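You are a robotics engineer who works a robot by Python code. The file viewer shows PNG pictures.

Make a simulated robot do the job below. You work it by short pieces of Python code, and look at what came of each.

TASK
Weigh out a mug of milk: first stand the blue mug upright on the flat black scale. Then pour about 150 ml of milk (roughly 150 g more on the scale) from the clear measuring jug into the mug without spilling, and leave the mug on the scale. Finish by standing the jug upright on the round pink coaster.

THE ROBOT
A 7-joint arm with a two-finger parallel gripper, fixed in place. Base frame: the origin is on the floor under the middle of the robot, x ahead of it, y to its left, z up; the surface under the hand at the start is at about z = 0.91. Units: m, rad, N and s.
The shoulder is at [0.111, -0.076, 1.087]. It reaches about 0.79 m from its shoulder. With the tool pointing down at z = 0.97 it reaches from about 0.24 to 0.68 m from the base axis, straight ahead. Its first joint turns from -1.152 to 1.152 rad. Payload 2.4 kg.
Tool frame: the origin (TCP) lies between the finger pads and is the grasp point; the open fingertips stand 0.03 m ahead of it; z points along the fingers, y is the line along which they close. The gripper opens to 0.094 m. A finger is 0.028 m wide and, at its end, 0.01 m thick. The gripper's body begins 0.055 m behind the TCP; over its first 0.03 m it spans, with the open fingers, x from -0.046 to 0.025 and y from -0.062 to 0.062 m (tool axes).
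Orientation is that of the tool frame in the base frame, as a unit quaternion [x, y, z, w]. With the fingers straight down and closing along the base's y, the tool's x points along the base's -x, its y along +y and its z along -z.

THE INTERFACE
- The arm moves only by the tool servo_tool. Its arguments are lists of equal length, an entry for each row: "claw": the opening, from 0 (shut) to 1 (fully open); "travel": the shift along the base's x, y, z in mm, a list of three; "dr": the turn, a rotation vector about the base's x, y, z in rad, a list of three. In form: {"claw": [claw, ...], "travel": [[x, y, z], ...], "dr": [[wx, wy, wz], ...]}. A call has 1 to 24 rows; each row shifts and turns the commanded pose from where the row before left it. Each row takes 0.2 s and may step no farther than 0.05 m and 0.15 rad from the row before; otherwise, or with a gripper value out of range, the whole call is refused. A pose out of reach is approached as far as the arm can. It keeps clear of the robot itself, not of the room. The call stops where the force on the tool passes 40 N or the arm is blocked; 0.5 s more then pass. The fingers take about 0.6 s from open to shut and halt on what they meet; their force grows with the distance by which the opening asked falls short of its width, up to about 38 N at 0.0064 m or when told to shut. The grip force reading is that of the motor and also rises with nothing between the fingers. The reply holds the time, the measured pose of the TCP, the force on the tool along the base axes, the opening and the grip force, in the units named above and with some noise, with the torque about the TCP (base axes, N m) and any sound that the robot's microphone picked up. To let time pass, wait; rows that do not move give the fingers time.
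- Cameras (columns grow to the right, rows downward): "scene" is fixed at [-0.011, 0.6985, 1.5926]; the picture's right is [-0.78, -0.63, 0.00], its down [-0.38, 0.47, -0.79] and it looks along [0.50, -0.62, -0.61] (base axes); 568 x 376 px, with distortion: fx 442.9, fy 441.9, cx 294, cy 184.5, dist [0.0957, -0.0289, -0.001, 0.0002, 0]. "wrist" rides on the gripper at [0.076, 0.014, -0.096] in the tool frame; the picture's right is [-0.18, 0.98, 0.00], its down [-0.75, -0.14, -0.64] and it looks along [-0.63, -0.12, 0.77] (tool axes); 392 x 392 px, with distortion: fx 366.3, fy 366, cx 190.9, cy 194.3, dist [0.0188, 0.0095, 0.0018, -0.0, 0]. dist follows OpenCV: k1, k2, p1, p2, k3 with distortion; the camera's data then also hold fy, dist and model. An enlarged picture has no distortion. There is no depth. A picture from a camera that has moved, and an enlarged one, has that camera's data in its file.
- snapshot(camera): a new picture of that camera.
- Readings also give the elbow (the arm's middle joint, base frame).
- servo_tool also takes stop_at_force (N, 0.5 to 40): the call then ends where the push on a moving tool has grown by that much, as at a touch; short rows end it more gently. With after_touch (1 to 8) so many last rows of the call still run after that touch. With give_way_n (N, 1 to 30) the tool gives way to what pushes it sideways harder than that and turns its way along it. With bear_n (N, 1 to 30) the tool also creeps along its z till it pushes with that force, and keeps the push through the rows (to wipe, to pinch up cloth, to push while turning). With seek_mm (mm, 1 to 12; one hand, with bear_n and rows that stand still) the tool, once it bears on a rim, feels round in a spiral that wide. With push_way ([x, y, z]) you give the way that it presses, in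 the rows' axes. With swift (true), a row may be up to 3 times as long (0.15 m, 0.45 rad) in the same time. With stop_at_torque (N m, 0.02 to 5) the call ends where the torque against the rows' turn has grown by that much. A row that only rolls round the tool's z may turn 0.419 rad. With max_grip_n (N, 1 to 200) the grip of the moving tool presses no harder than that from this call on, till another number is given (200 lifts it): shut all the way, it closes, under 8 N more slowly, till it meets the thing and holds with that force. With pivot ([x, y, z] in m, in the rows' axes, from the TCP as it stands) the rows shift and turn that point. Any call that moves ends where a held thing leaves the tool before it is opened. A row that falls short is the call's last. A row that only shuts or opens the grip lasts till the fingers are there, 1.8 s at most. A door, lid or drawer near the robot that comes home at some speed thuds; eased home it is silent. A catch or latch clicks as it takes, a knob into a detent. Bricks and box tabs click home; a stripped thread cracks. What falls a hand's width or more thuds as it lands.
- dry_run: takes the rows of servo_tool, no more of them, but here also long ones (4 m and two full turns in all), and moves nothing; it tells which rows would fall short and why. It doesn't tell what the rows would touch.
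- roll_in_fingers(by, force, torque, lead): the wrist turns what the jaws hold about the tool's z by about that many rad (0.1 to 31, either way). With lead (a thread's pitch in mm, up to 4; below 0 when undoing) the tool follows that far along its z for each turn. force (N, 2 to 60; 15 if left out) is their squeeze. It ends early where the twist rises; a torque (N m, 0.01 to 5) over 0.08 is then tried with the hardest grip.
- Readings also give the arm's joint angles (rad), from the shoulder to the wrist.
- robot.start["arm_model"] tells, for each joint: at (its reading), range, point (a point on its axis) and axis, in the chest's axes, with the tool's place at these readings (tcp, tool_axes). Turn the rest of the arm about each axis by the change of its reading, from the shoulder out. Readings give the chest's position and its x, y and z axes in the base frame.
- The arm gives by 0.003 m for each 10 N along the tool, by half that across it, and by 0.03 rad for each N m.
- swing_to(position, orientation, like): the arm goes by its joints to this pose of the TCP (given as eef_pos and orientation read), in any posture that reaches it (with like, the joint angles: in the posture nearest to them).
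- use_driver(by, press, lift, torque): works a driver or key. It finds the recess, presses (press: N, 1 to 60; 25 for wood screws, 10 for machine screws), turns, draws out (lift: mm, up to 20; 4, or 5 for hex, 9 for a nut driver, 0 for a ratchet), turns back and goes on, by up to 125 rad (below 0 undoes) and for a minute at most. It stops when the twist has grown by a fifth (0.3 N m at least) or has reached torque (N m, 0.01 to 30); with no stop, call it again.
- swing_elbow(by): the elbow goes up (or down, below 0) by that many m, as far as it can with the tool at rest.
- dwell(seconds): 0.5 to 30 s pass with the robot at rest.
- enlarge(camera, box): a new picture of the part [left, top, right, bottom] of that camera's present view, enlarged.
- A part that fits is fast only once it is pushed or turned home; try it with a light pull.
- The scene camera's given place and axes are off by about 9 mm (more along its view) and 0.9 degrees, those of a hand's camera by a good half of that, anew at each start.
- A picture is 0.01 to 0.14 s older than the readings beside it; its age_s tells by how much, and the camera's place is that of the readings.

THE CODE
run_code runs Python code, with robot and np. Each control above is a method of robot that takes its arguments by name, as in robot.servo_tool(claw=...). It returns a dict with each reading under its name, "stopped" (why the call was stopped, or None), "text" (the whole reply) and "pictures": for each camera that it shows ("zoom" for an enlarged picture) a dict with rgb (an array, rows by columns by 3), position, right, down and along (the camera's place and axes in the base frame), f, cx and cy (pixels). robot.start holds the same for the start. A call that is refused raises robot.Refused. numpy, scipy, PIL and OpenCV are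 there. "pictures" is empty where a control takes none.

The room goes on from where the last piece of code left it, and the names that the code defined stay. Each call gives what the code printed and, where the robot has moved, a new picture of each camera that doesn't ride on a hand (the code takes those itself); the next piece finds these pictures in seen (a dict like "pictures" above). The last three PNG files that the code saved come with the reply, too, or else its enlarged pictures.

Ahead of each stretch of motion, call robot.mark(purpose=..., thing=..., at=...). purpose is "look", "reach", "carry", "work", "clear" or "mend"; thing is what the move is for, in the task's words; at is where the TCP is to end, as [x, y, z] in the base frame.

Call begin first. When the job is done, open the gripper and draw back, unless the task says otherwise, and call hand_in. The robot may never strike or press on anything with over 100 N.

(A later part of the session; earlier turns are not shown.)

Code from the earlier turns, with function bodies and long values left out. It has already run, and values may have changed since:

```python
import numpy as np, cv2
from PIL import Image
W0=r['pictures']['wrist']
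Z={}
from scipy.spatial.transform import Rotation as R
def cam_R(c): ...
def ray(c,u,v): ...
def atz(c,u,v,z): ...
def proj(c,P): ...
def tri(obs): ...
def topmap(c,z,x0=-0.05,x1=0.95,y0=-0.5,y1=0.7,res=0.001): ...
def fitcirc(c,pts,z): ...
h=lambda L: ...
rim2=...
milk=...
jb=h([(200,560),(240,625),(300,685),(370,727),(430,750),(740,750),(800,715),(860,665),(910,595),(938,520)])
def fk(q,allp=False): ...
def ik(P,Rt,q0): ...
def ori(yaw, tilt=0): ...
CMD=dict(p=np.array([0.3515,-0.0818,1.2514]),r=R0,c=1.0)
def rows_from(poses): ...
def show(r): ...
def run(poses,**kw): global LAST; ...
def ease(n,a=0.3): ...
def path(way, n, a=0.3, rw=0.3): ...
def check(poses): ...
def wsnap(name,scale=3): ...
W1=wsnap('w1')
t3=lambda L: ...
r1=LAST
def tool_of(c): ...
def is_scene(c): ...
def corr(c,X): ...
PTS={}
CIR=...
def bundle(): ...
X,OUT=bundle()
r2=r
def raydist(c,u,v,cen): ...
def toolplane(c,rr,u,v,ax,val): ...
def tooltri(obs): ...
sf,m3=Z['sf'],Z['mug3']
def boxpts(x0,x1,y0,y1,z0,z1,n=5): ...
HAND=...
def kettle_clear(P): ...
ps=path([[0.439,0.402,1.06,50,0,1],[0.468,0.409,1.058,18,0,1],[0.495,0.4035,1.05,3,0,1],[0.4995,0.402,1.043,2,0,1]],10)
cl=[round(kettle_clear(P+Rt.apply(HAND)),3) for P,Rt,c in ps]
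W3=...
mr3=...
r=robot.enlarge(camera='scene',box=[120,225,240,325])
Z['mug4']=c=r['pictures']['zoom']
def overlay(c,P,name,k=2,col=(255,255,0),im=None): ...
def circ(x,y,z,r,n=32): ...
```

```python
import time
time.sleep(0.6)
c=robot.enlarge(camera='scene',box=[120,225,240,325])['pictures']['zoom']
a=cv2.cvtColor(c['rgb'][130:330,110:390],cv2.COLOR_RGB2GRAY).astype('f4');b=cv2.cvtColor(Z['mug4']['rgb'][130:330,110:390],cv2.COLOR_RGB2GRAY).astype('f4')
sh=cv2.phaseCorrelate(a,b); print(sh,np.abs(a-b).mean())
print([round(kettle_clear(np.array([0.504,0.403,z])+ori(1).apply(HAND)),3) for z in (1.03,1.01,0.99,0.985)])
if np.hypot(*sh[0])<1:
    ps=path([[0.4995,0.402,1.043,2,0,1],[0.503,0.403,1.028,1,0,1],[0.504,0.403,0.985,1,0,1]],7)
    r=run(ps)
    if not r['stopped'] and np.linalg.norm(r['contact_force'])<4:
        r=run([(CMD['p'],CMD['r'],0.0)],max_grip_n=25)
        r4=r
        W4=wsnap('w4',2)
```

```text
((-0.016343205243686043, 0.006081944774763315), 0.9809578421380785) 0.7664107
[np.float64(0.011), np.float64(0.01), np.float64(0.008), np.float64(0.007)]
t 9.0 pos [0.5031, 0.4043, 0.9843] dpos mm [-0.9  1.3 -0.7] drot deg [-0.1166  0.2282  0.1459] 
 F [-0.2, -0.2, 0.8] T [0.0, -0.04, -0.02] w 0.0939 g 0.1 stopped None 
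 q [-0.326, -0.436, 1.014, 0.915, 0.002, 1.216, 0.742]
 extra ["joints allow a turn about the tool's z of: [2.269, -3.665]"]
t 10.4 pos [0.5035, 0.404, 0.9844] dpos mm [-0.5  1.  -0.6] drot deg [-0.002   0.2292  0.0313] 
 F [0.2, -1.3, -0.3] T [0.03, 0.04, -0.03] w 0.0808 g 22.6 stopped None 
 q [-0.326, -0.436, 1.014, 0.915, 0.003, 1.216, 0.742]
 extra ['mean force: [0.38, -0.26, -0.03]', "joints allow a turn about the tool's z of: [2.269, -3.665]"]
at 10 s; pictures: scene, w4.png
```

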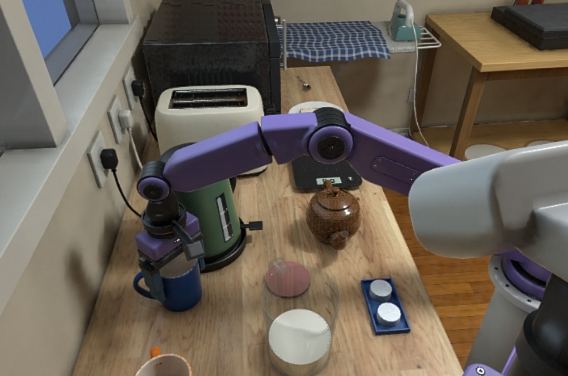

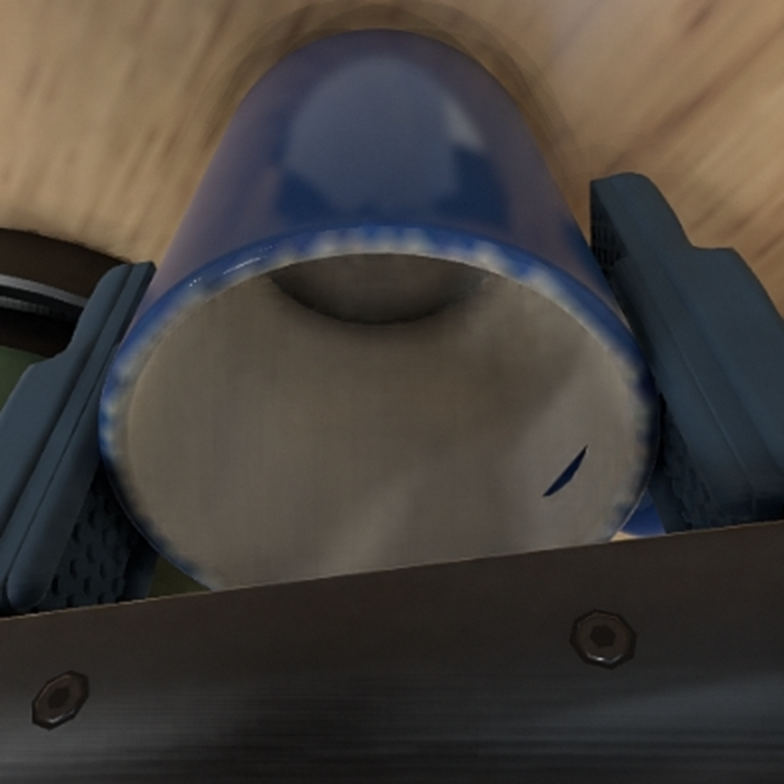

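```python
cs=np.array([atz(corr(W0,X),p[0]/2,p[1]/2,0.93) for p in [(375,103),(590,250),(398,452),(205,358)]]); print(cs,cs.mean(0))
cs2=np.array([atz(corr(Z['scale'],X),*p,0.93) for p in [(381,174),(186,186),(162,49),(331,40)]]); print(cs2.mean(0))
SC=(cs.mean(0)+cs2.mean(0))/2
TGT=SC[:2]+0.012*np.array([.707,-.707]); print(TGT)
MUGP=np.vstack([np.array([[.041*np.cos(a),.041*np.sin(a),z] for a in np.arange(0,6.28,.3) for z in (-.02,.03,.075)]),[[-.085*np.cos(.87),.085*np.sin(.87),z] for z in (0,.03,.05)]])
way=[[0.504,0.403,0.985,1,0,0],[0.499,0.404,1.015,1,0,0],[0.455,0.375,1.10,1,0,0],[0.42,0.26,1.145,1,0,0],[0.445,0.08,1.145,1,0,0],[0.525,-0.08,1.10,1,0,0],[TGT[0]-.002,TGT[1]+.001,1.045,1,0,0],[TGT[0]-.001,TGT[1],1.016,1,0,0]]
ps=path(way,24,a=0.25)
H2=HAND.copy(); H2[:375,1]-=np.sign(H2[:375,1])*0.007
print([round(float(kettle_clear(P+Rt.apply(np.vstack([H2,MUGP])))),3) for P,Rt,c in ps])
print(np.array([p[0] for p in ps]))
check(ps)
```

```text
[[ 0.4141 -0.0929  0.93  ]
 [ 0.5306  0.0246  0.93  ]
 [ 0.6869 -0.1272  0.93  ]
 [ 0.5676 -0.2466  0.93  ]] [ 0.5498 -0.1105  0.93  ]
[ 0.5485 -0.1082  0.93  ]
[ 0.5576 -0.1178]
[0.01, 0.011, 0.014, 0.023, 0.032, 0.041, 0.043, 0.045, 0.051, 0.042, 0.039, 0.049, 0.069, 0.095, 0.118, 0.135, 0.149, 0.166, 0.185, 0.2, 0.205, 0.204, 0.203, 0.203]
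[[ 0.5038  0.4032  0.9874]
 [ 0.5028  0.4037  0.9947]
 [ 0.5     0.404   1.0105]
 [ 0.4922  0.4022  1.0351]
 [ 0.4771  0.394   1.0651]
 [ 0.4579  0.3783  1.0958]
 [ 0.4412  0.3501  1.119 ]
 [ 0.4288  0.315   1.1346]
 [ 0.421   0.2765  1.1438]
 [ 0.4207  0.2362  1.145 ]
 [ 0.4242  0.1959  1.145 ]
 [ 0.4299  0.1559  1.145 ]
 [ 0.4373  0.1161  1.145 ]
 [ 0.4458  0.0766  1.145 ]
 [ 0.4584  0.0384  1.1417]
 [ 0.475   0.0023  1.1343]
 [ 0.4939 -0.0318  1.1235]
 [ 0.5141 -0.0638  1.1094]
 [ 0.534  -0.0919  1.0902]
 [ 0.5498 -0.1104  1.0658]
 [ 0.5558 -0.117   1.0418]
 [ 0.5565 -0.1177  1.0258]
 [ 0.5566 -0.1178  1.0184]
 [ 0.5566 -0.1178  1.016 ]]
n 24 max step mm 40.43531957651252 max rad 0.0
every row is in reach
at 10 s; pictures: scene
```

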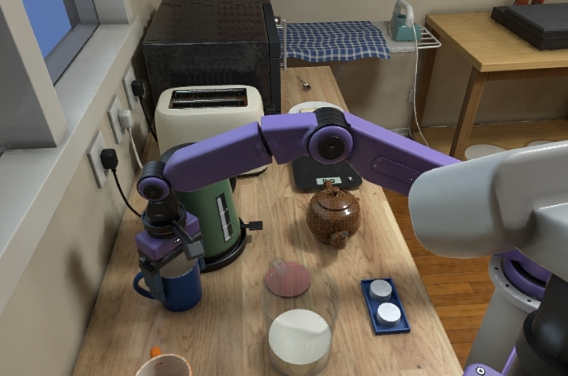

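```python
robot.mark(purpose='carry',thing='blue mug',at=[float(TGT[0]),float(TGT[1]),1.005])
r=run(ps)
if not r['stopped']:
    P=CMD['p'].copy()
    r=run([(P+[0,0,-0.003*(i+1)],CMD['r'],0.0) for i in range(7)],stop_at_force=3.5)
    r5=r
W5=wsnap('w5',2)
def disp(name='disp'):
    c=robot.enlarge(camera='scene',box=[311,172,347,194])['pictures']['zoom']; Image.fromarray(c['rgb']).save(name+'.png'); return c
D5=disp()
```

```text
t 15.4 pos [0.5557, -0.1181, 1.0169] dpos mm [-0.9383 -0.2672  0.9   ] drot deg [ 0.1156 -0.1136  0.1459] 
 F [0.3, -0.4, -3.1] T [-0.02, 0.04, 0.03] w 0.0807 g 22.3 stopped None 
 q [0.483, -0.356, 0.654, 1.473, 0.002, 1.014, -0.148]
 extra ["joints allow a turn about the tool's z of: [3.316, -2.967]"]
t 17.2 pos [0.5565, -0.1179, 1.0012] dpos mm [0. 0. 0.] drot deg [0. 0. 0.] 
 F [0.4, 1.2, -3.0] T [-0.03, 0.03, -0.02] w 0.0807 g 22.4 stopped stopped in row 7: the force on the tool changed by as much as was asked; the commanded pose now lies on the row's line, as far along as the tool got 
 q [0.482, -0.354, 0.682, 1.484, 0.002, 0.976, -0.147]
 extra ["joints allow a turn about the tool's z of: [3.316, -2.967]", "stopped in row 7: the force on the tool changed by as much as was asked; the commanded pose now lies on the row's line, as far along as the tool got"]
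at 17 s; pictures: scene, w5.png, disp.png
```

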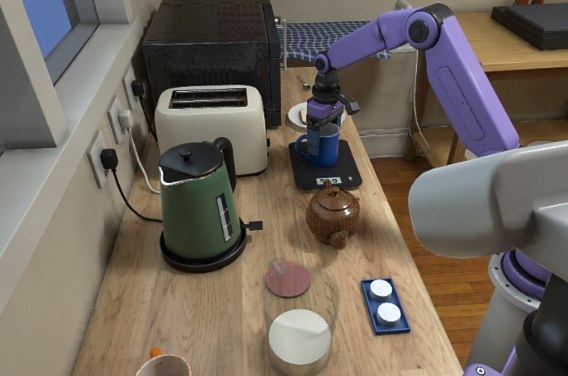

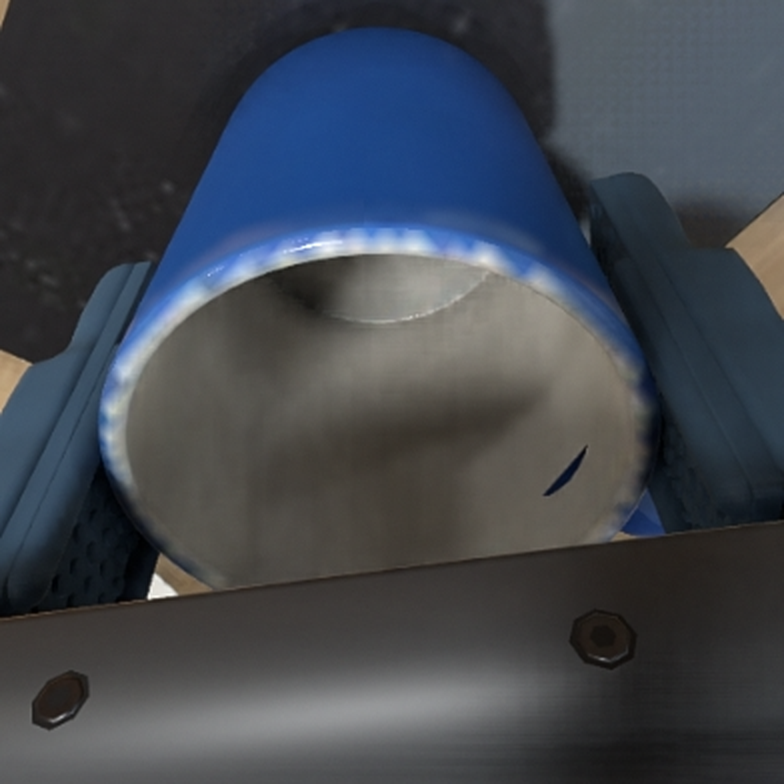

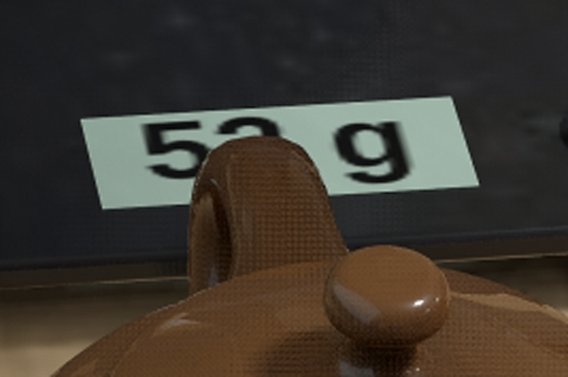

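```python
robot.mark(purpose='clear',thing='blue mug',at=[0.5565,-0.118,1.075])
P=CMD['p'].copy()
r=run([(P,ori(1),1.0)],max_grip_n=200)
ps=path([[*P,1,0,1],[P[0],P[1],1.075,1,0,1]],4,a=0.4)
r=run(ps); r6=r
W6=wsnap('w6',2)
D6=disp()
r=robot.enlarge(camera='scene',box=[280,110,370,200]); Z['mug5']=c=r['pictures']['zoom']
MUG=np.array([0.5583,-0.1185]); 
_=overlay(c,np.vstack([circ(*MUG,1.021,.04),circ(*MUG,.929,.038)]),'mug5')
```

```text
t 17.8 pos [0.5567, -0.1179, 1.0015] dpos mm [0.2 0.  0.3] drot deg [ 0.1156 -0.1136  0.1459] 
 F [0.3, 0.6, 0.1] T [0.01, -0.01, 0.03] w 0.094 g 0.1 stopped None 
 q [0.482, -0.354, 0.684, 1.482, 0.002, 0.977, -0.147]
 extra ["joints allow a turn about the tool's z of: [3.316, -2.967]"]
t 19.1 pos [0.557, -0.1159, 1.0767] dpos mm [0.5 2.  1.7] drot deg [ 0.1156 -0.1136  0.1459] 
 F [-0.3, -0.8, -0.2] T [0.01, -0.01, -0.02] w 0.094 g 0.1 stopped None 
 q [0.459, -0.328, 0.576, 1.377, 0.002, 1.189, -0.152]
 extra ["joints allow a turn about the tool's z of: [3.316, -2.967]"]
at 19 s; pictures: scene, w6.png, disp.png, mug5.png
```

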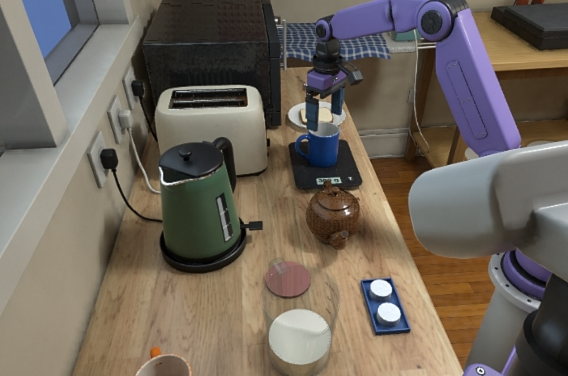

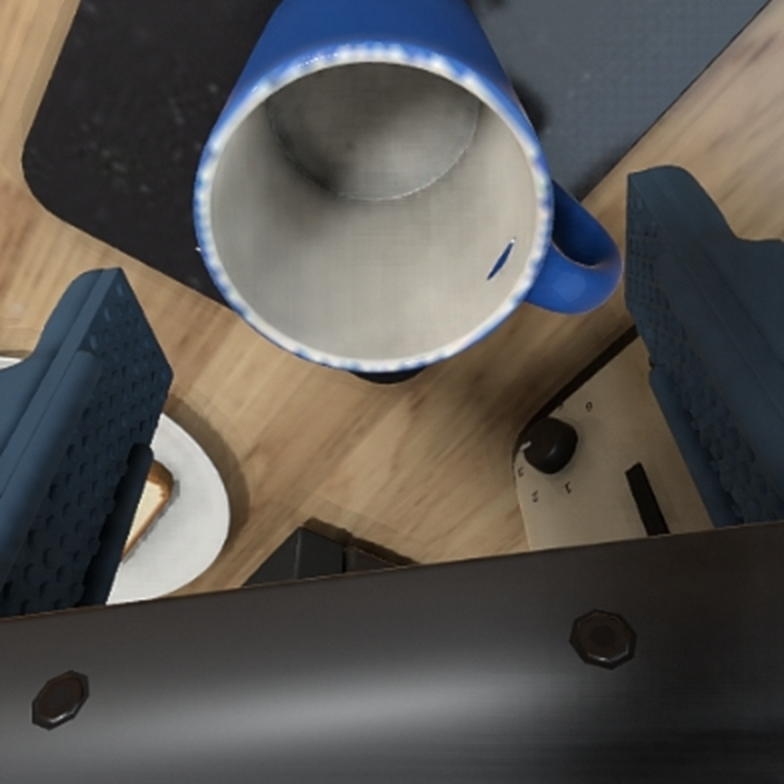

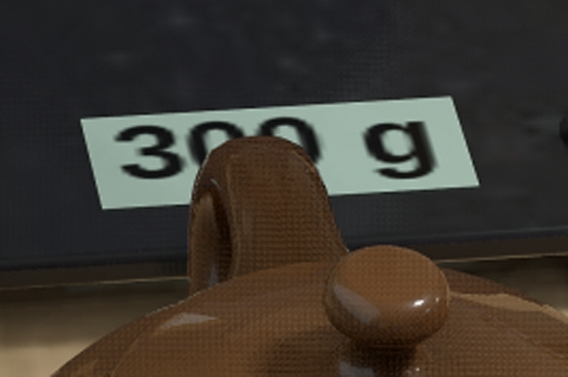

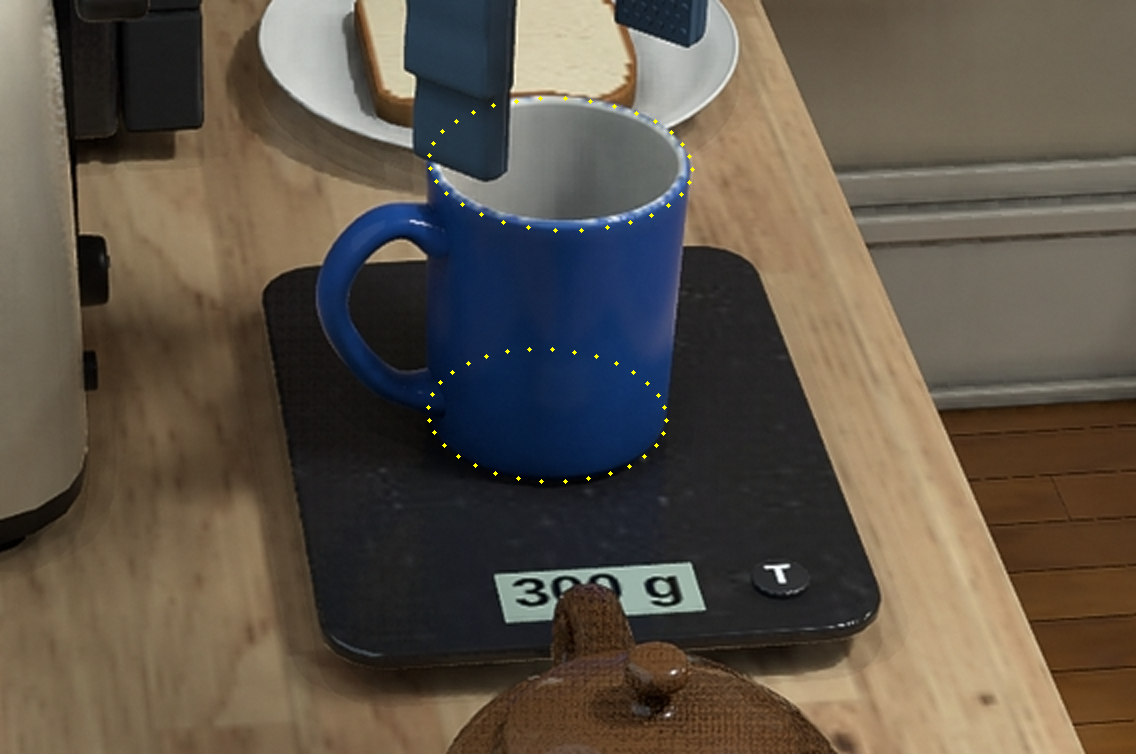

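```python
mr6=h([(195,205),(203,145),(235,95),(290,58),(360,42),(430,48),(495,85),(540,145),(555,210),(540,280),(495,335),(430,366),(365,373),(295,355),(235,310),(205,260)])
print(fitcirc(corr(W6,X),mr6,1.021))
P=CMD['p'].copy()
ps=path([[*P,1,0,1],[0.535,-0.07,1.13,20,0,1],[0.45,0.11,1.185,85,0,1],[0.375,0.27,1.185,142,0,1],[0.354,0.308,1.17,155,0,1]],24,a=0.18)
print([round(float(kettle_clear(P+Rt.apply(HAND))),3) for P,Rt,c in ps])
check(ps)
rw=rows_from(ps)
if max(np.linalg.norm(t) for t in rw['dr'])<0.15:
    robot.mark(purpose='reach',thing='clear measuring jug',at=[0.339,0.315,1.012])
    r=run(ps); r7=r
    W7=wsnap('w7')
```

```text
(array([ 0.5587, -0.1146,  0.0406]), np.float64(0.0006992160653780596))
[0.222, 0.219, 0.212, 0.205, 0.201, 0.194, 0.185, 0.179, 0.172, 0.165, 0.145, 0.128, 0.111, 0.093, 0.078, 0.069, 0.068, 0.068, 0.076, 0.093, 0.113, 0.128, 0.125, 0.125]
n 24 max step mm 26.77031047027189 max rad 0.13835577063623364
every row is in reach
t 24.1 pos [0.3531, 0.3086, 1.172] dpos mm [-0.9  0.6  2. ] drot deg [ 0.0871 -0.1367 -0.07  ] 
 F [0.1, -0.3, 0.4] T [0.02, 0.01, 0.0] w 0.094 g 0.1 stopped None 
 q [0.009, -0.963, 0.291, 1.457, -0.002, 1.389, -1.749]
 extra ["joints allow a turn about the tool's z of: [4.887, -1.222]"]
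at 24 s; pictures: scene, w7.png
```

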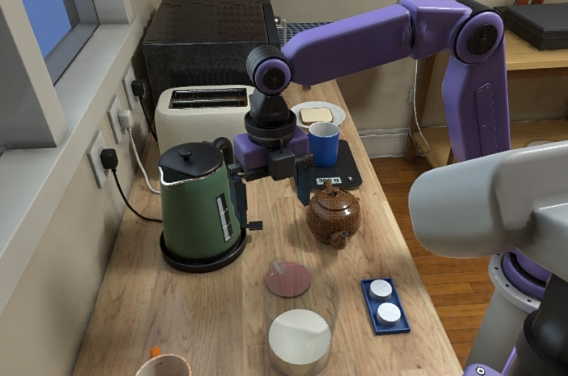

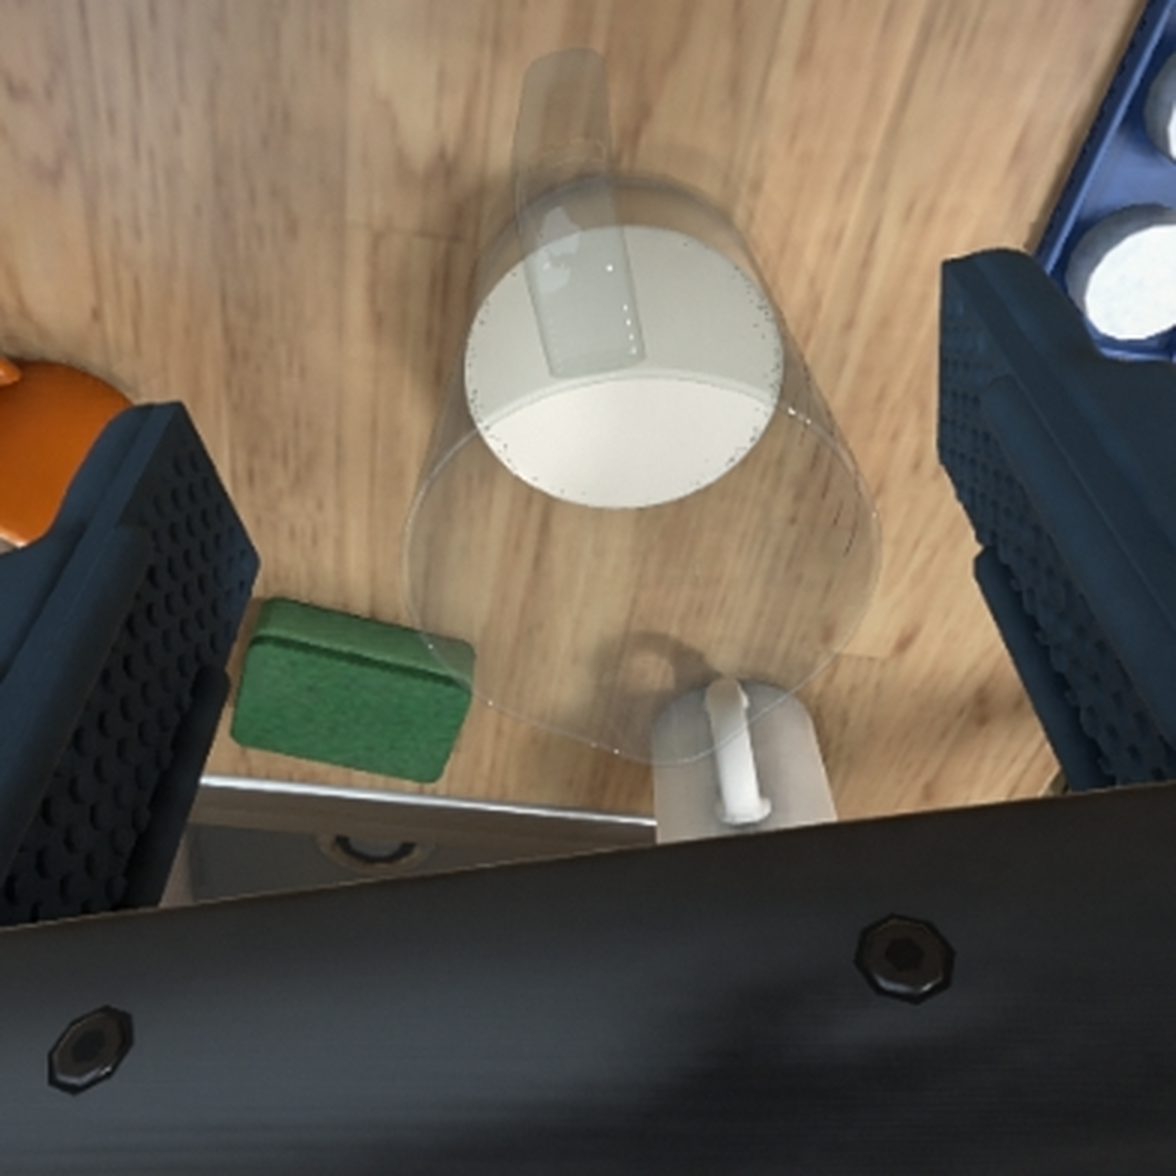

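```python
r=robot.enlarge(camera='wrist',box=[140,5,270,135]); Z['wj1']=r['pictures']['zoom']; Image.fromarray(Z['wj1']['rgb']).resize((1176,1176),Image.LANCZOS).save('wj1.png')
r=robot.enlarge(camera='wrist',box=[130,105,300,275]); Z['wj2']=r['pictures']['zoom']; Image.fromarray(Z['wj2']['rgb']).resize((1176,1176),Image.LANCZOS).save('wj2.png')
r=robot.enlarge(camera='scene',box=[255,250,345,320]); c=r['pictures']['zoom']; Z['jug2b']=c
Image.fromarray(c['rgb']).resize((1136,754),Image.LANCZOS).save('j2b.png')
a=cv2.cvtColor(c['rgb'],cv2.COLOR_RGB2GRAY).astype('f4');b=cv2.cvtColor(Z['jug2']['rgb'],cv2.COLOR_RGB2GRAY).astype('f4');print(cv2.phaseCorrelate(a[250:,100:],b[250:,100:]))
```

```text
((-0.01020951760486355, 0.05637883252418163), 0.9591676678508521)
at 24 s; pictures: wj1.png, wj2.png, j2b.png
```

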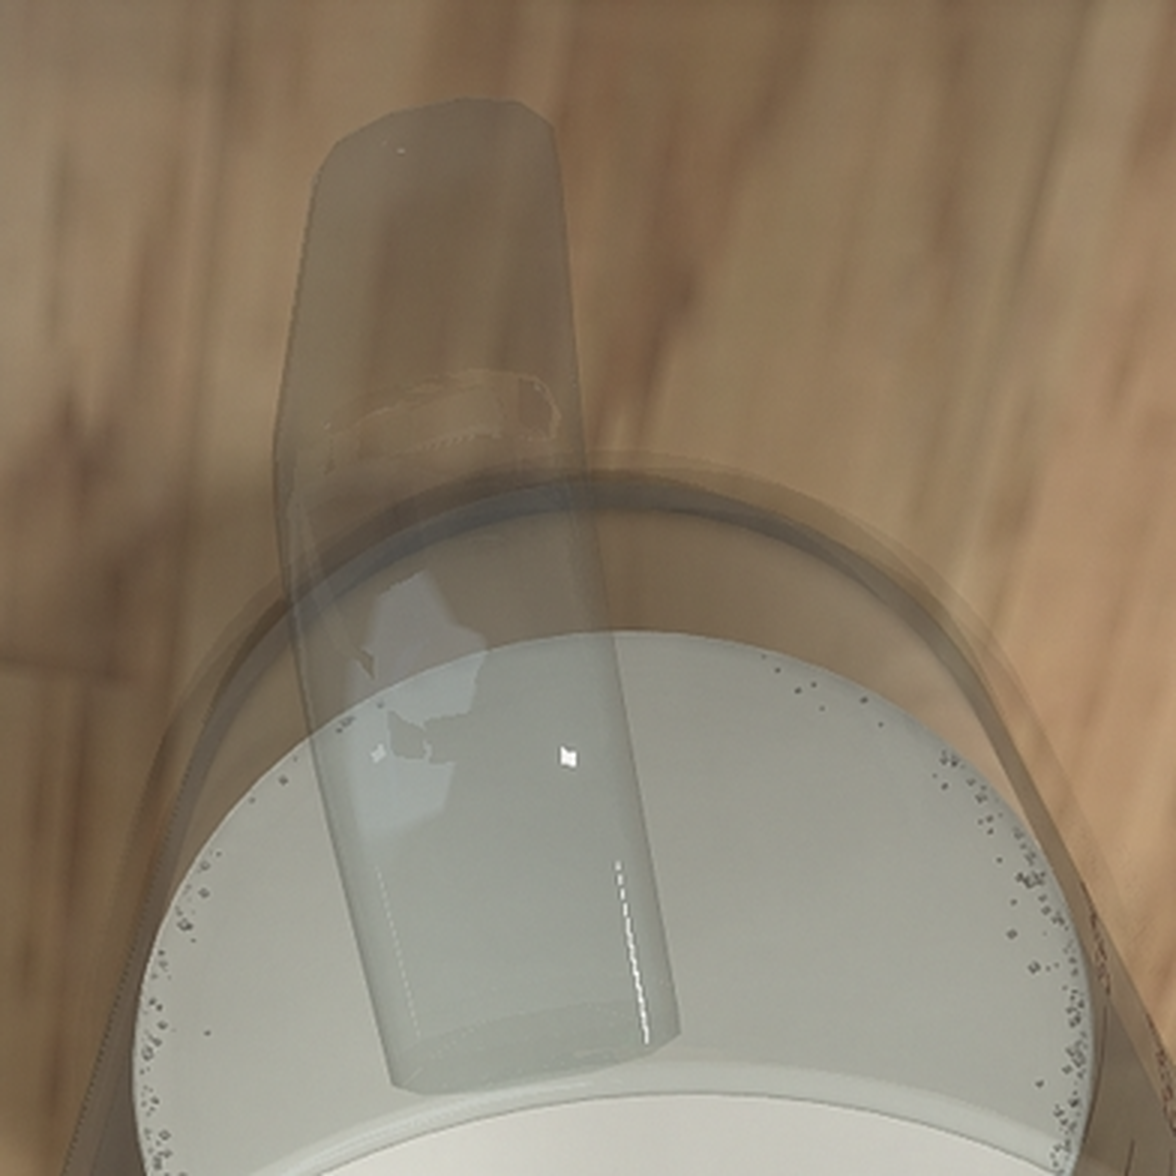

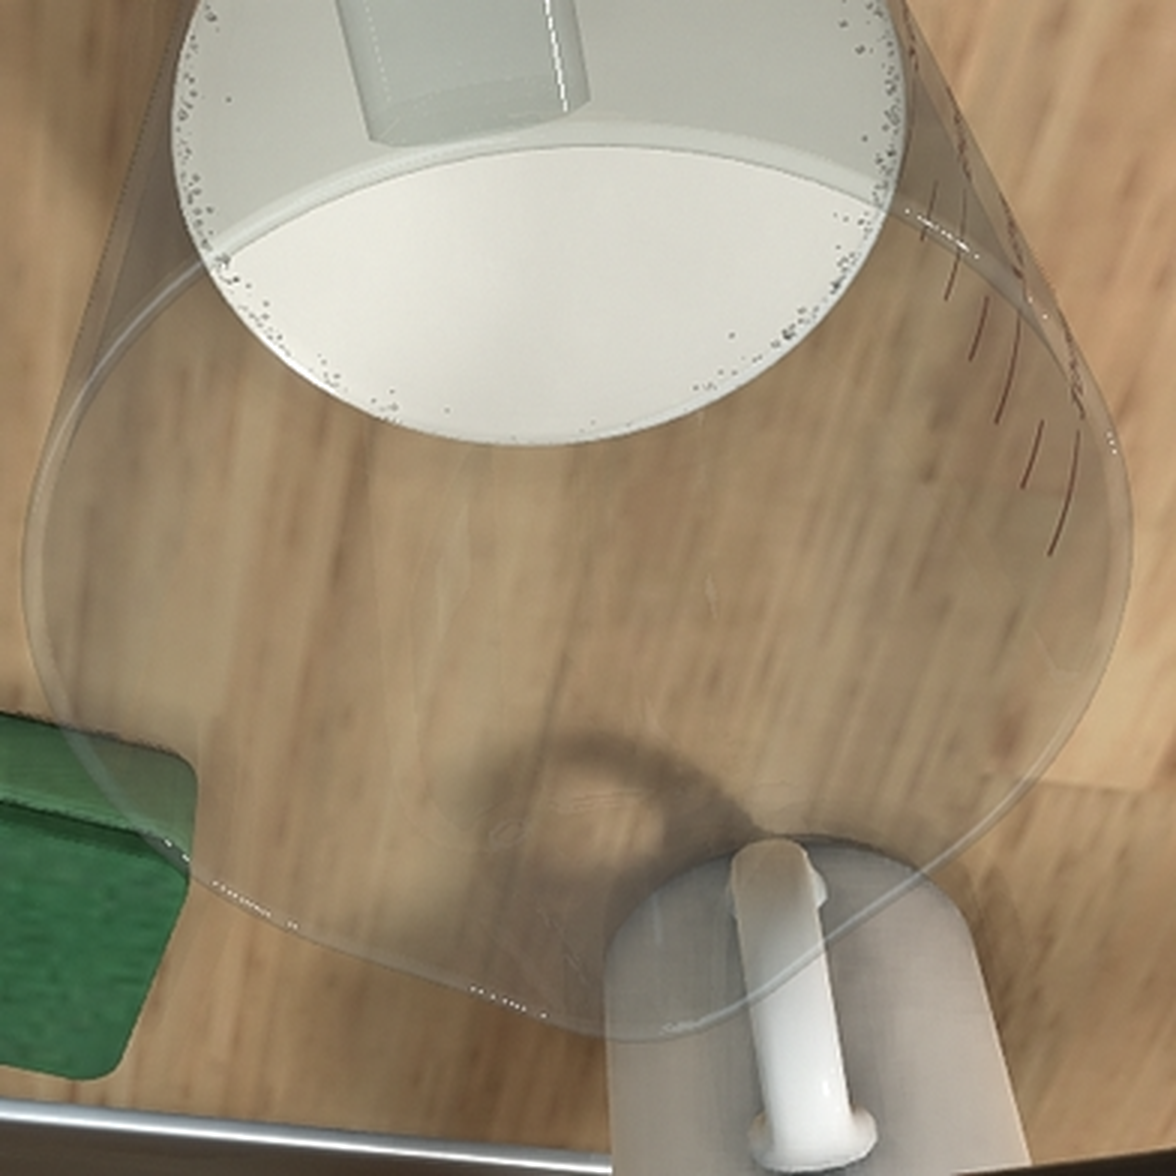

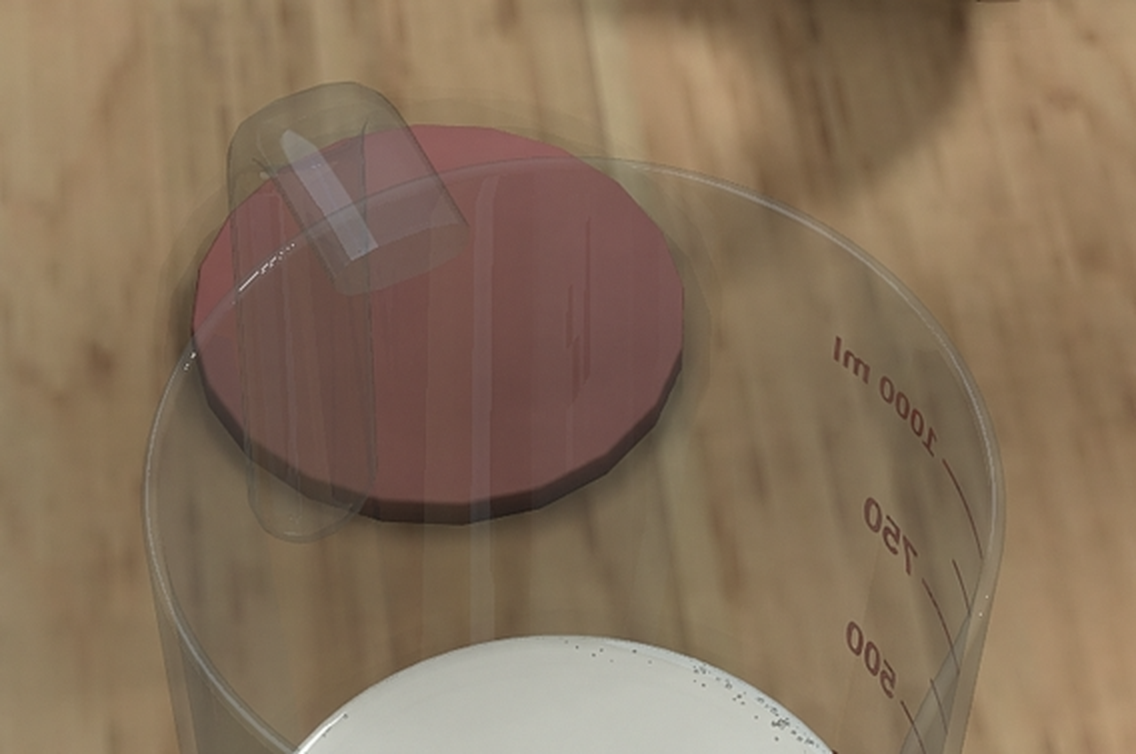

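```python
wj1,wj2=Z['wj1'],Z['wj2']; print(wj1['rgb'].shape)
rimw=t3([(22,570),(35,475),(75,395),(140,312),(225,240),(330,182),(450,138),(600,122),(720,130),(830,160),(930,212),(1020,285),(1090,380),(1128,480),(1132,560),(1112,660),(1070,745),(35,660),(65,735),(120,810)])
milkw=t3([(170,115),(182,35),(183,205),(220,280),(290,360),(380,415),(460,438),(540,445),(640,432),(740,390),(830,310),(885,220),(910,110),(902,30)])
milkw1=t3([(634,630),(500,645),(380,690),(280,765),(190,875),(140,990),(760,650),(880,705),(990,795),(1070,920),(1095,1040)])
CIR['jugrim']=([0.262,0.351,1.05,0.06],[(wj2,rimw),(Z['jug2'],rim2)])
CIR['milk']=([0.262,0.351,0.95,0.051],[(wj2,milkw),(wj1,milkw1),(Z['jug3'],milk)])
mrs=h([(511,98),(560,97),(610,105),(660,126),(688,160),(685,190),(655,213),(610,227),(560,230),(500,220),(455,198),(432,172)])
CIR['mug on scale']=([0.558,-0.116,1.021,0.04],[(W6,mr6),(Z['mug5'],mrs)])
PTS['hroot']=[(wj1,*t3([(538,1059)])[0]),(Z['jug2'],*h([(402,260)])[0])]
PTS['spout']=[(wj2,*t3([(650,1036)])[0]),(Z['jug3'],*h([(790,330)])[0])]
X,OUT=bundle()
J=OUT['jugrim'][:2]
print('base W',fitcirc(corr(wj1,X),t3([(170,760),(235,650),(290,590),(620,468),(720,478),(830,520),(930,595),(1000,690)]),0.911),'base S',fitcirc(corr(Z['jug4'],X),jb,0.911))
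def pol(P): d=P[:2]-J; return np.round([np.linalg.norm(d),np.degrees(np.arctan2(d[1],d[0])),P[2]],4)
print('root',pol(OUT['hroot']),'spout',pol(OUT['spout']))
for z in (1.035,1.04):
  for p in [(393,1084),(681,1033),(290,620),(590,530),(275,450),(580,400)]: print(z,p,pol(atz(corr(wj1,X),*t3([p])[0],z)))
print('tip',[pol(tri([(corr(wj1,X),*t3([(435,125)])[0]),(corr(c,X),*p)])[0]) for c,p in [(W1,t3([(835,262)])[0]),(Z['jug2'],(156,262))]])
print('knee',pol(tri([(corr(wj1,X),*t3([(435,520)])[0]),(corr(W1,X),*t3([(888,410)])[0]),(corr(Z['jug2'],X),150,70)])[0]))
# side view of handle from W1: intersect with the handle's plane
def hplane(c,u,v,az,off=0):
    c=corr(c,X);n=np.array([-np.sin(np.radians(az)),np.cos(np.radians(az)),0]);w=ray(c,u,v);t=(np.dot(np.r_[J,0]-c['position'],n)+off)/np.dot(w,n);return c['position']+t*w
for p in [(243,125),(208,180),(288,165),(335,580),(405,487),(400,665),(540,686),(540,482)]: print(p,pol(hplane(Z['wh'],*h([p])[0],-25)))
```

```text
(392, 392, 3)
cost 18.20777301579866 276 scene [-0.0034 -0.002   0.0079  0.005  -0.0021 -0.0091] wrist [ 0.0019 -0.0012  0.0026 -0.0012  0.0043  0.0041] fing [0.0477 0.0139]
T [ 0.4511 -0.0884  0.9314]
d1 [ 0.5186 -0.0363  0.9299]
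d2 [ 0.4765 -0.0791  0.93  ]
d3 [ 0.4596 -0.0624  0.9297]
d4 [ 0.5001 -0.0193  0.9294]
logo [ 0.6137 -0.1716  0.9297]
sw1 [0.5005 0.1825 0.9481]
sw2 [0.483  0.1997 0.949 ]
hroot [0.3119 0.3278 1.0418]
spout [0.1974 0.3822 1.0519]
mugrim [0.4385 0.4017 1.0041 0.0399]
coaster [0.3735 0.2467 0.914  0.0447]
mugbase [0.4388 0.4019 0.9122 0.0377]
jugrim [0.2613 0.3506 1.0526 0.0598]
milk [0.2613 0.3506 0.9512 0.051 ]
mug on scale [ 0.5576 -0.1146  1.0225  0.0399]
base W (array([0.2624, 0.3505, 0.0518]), np.float64(0.0002599306278230559)) base S (array([0.2611, 0.3503, 0.0523]), np.float64(0.0008834452888338562))
root [  0.0556 -24.2649   1.0418] spout [  0.0712 153.6952   1.0519]
1.035 (393, 1084) [  0.0533 -11.4999   1.035 ]
1.035 (681, 1033) [  0.053  -36.1983   1.035 ]
1.035 (290, 620) [  0.0902 -17.2162   1.035 ]
1.035 (590, 530) [  0.0923 -31.035    1.035 ]
1.035 (275, 450) [  0.1018 -19.0093   1.035 ]
1.035 (580, 400) [  0.1012 -30.9393   1.035 ]
1.04 (393, 1084) [  0.0558 -12.7777   1.04  ]
1.04 (681, 1033) [  0.0557 -35.787    1.04  ]
1.04 (290, 620) [  0.092  -17.7595   1.04  ]
1.04 (590, 530) [  0.0941 -31.0034   1.04  ]
1.04 (275, 450) [  0.1034 -19.4276   1.04  ]
1.04 (580, 400) [  0.1028 -30.914    1.04  ]
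tip [array([  0.092 , -23.7574,   0.9295]), array([  0.0947, -24.524 ,   0.936 ])]
knee [  0.0935 -24.1662   1.0316]
(243, 125) [  0.0902 -25.       0.9287]
(208, 180) [  0.0966 -25.       0.9386]
(288, 165) [  0.0873 -25.       0.9433]
(335, 580) [  0.1001 -25.       1.0306]
(405, 487) [  0.0902 -25.       1.0193]
(400, 665) [  0.0974 -25.       1.0484]
(540, 686) [  0.0865 -25.       1.0595]
(540, 482) [  0.0782 -25.       1.0275]
at 24 s; pictures: none, as the robot has not moved
```

```python
J=np.array([0.2616,0.3506]); HAZ=-24.6
G=np.r_[J+0.088*np.array([np.cos(np.radians(HAZ)),np.sin(np.radians(HAZ))]),1.015]; print(G)
P=CMD['p'].copy()
ps=path([[*P,155,0,1],[G[0]+.002,G[1]-.001,1.09,HAZ+180,0,0.7],[*G,HAZ+180,0,0.55]],8)
check(ps)
robot.mark(purpose='reach',thing='clear measuring jug',at=[float(g) for g in G])
r=run(ps); r8=r
W8=wsnap('w8',2)
r=robot.enlarge(camera='scene',box=[235,215,345,325]); Z['jg']=r['pictures']['zoom']; Image.fromarray(Z['jg']['rgb']).resize((1136,754),Image.LANCZOS).save('jg.png')
```

```text
[0.3416 0.314  1.015 ]
n 8 max step mm 27.401375887575927 max rad 0.002741140308671253
every row is in reach
t 26.0 pos [0.3411, 0.3142, 1.0143] dpos mm [-0.5128  0.2327 -0.7   ] drot deg [-0.1364 -0.0875 -0.1097] 
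 F [0.7, -1.3, -0.1] T [0.0, 0.03, 0.02] w 0.0522 g 0.1 stopped None 
 q [0.108, -1.117, 0.508, 1.747, -0.003, 0.89, -1.7]
 extra ["joints allow a turn about the tool's z of: [4.712, -1.222]"]
at 26 s; pictures: scene, w8.png, jg.png
```

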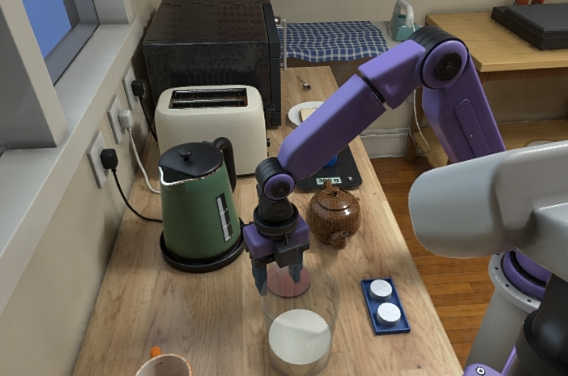

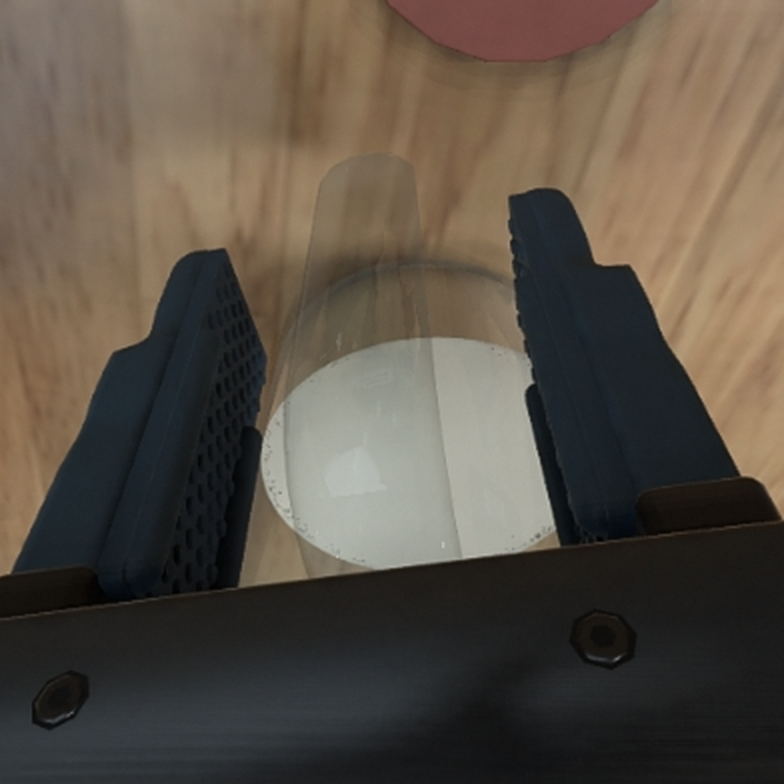

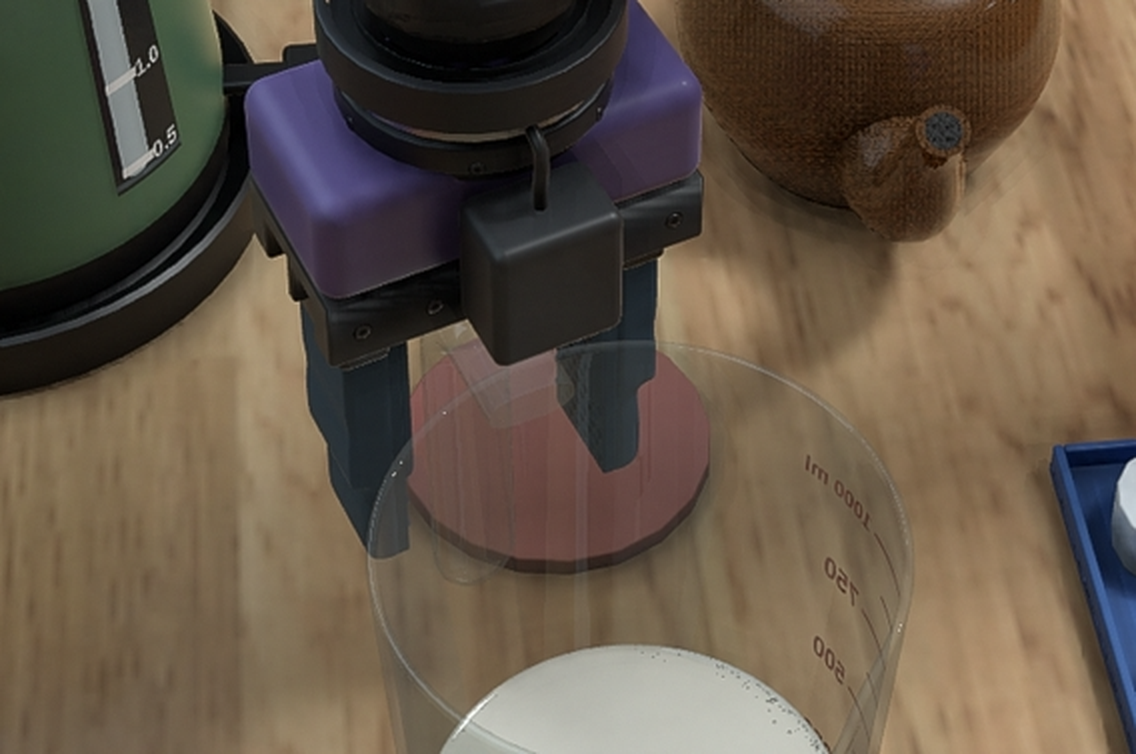

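```python
r=run([(CMD['p'],CMD['r'],0.0)]); r9=r
W9=wsnap('w9',2)
Rt=R.from_quat(r9['orientation']);P=np.array(r9['eef_pos'])
s=np.array([np.cos(np.radians(HAZ+180)),np.sin(np.radians(HAZ+180))])
LIP_T=Rt.inv().apply(np.r_[J+0.0712*s,1.052]-P); BASE_T=Rt.inv().apply(np.r_[J,0.91]-P); RIM_T=Rt.inv().apply(np.r_[J,1.0526]-P)
print(LIP_T,BASE_T,RIM_T)
if 0.012<r['width']<0.026:
    robot.mark(purpose='carry',thing='clear measuring jug',at=[0.60,-0.21,1.18])
    P=CMD['p'].copy()
    ps=path([[*P,HAZ+180,0,0],[P[0],P[1],1.06,HAZ+180,0,0]],5,a=0.5)
    r=run(ps); r10=r
    W10=wsnap('w10',2)
    print(cv2.phaseCorrelate(cv2.cvtColor(W9['rgb'],cv2.COLOR_RGB2GRAY)[160:285,130:275].astype('f4'),cv2.cvtColor(W10['rgb'],cv2.COLOR_RGB2GRAY)[160:285,130:275].astype('f4')))
    def jugpts(rr,dR=None):
        Rt=R.from_quat(rr['orientation']);P=np.array(rr['eef_pos'])
        a=np.linspace(0,2*np.pi,32,endpoint=False); C=np.stack([np.cos(a),np.sin(a),0*a],1)
        Q=np.vstack([RIM_T+0.0598*C,BASE_T+0.0522*C,[LIP_T]])
        return P+Rt.apply(Q)
    c=robot.enlarge(camera='scene',box=[235,215,365,376])['pictures']['zoom']; Z['jl']=c
    _=overlay(c,jugpts(r10),'jl',k=3)
```

```text
t 26.8 pos [0.3416, 0.3139, 1.0144] dpos mm [-0.0128 -0.0673 -0.6   ] drot deg [-0.409  -0.2626 -0.1097] 
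 F [0.1, -0.7, 0.3] T [-0.17, -0.13, 0.05] w 0.0263 g 38.0 stopped None 
 q [0.106, -1.115, 0.508, 1.745, -0.01, 0.892, -1.695]
 extra ['mean force: [0.47, -0.18, -0.12]', "joints allow a turn about the tool's z of: [4.712, -1.222]"]
[-0.1589  0.0004 -0.0387] [-0.0888 -0.0004  0.1038] [-0.0877  0.0003 -0.0388]
at 27 s; pictures: scene, w9.png
```

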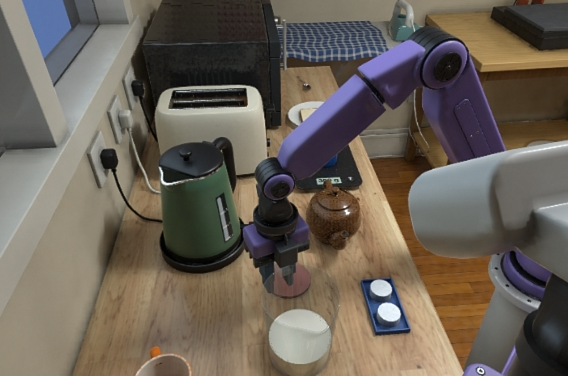

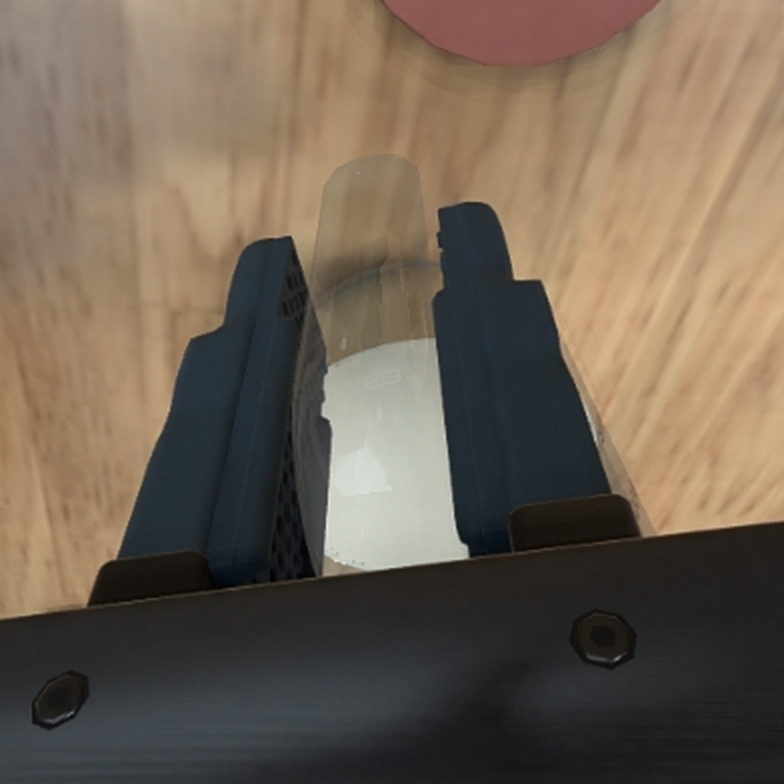

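```python
c=robot.enlarge(camera='wrist',box=[115,90,265,240])['pictures']['zoom']; Z['g1']=c
def boost(im,g=0.6): return (255*(im/255.)**g).astype('u1')
Image.fromarray(boost(c['rgb'])).resize((1176,1176),Image.LANCZOS).save('g1.png')
c=robot.enlarge(camera='wrist',box=[120,175,250,305])['pictures']['zoom']; Z['g2']=c
Image.fromarray(boost(c['rgb'])).resize((1176,1176),Image.LANCZOS).save('g2.png')
c=robot.enlarge(camera='scene',box=[250,250,315,305])['pictures']['zoom']; Z['g3']=c
Image.fromarray(boost(c['rgb'])).resize((1136,754),Image.LANCZOS).save('g3.png')
```

```text
at 27 s; pictures: g1.png, g2.png, g3.png
```

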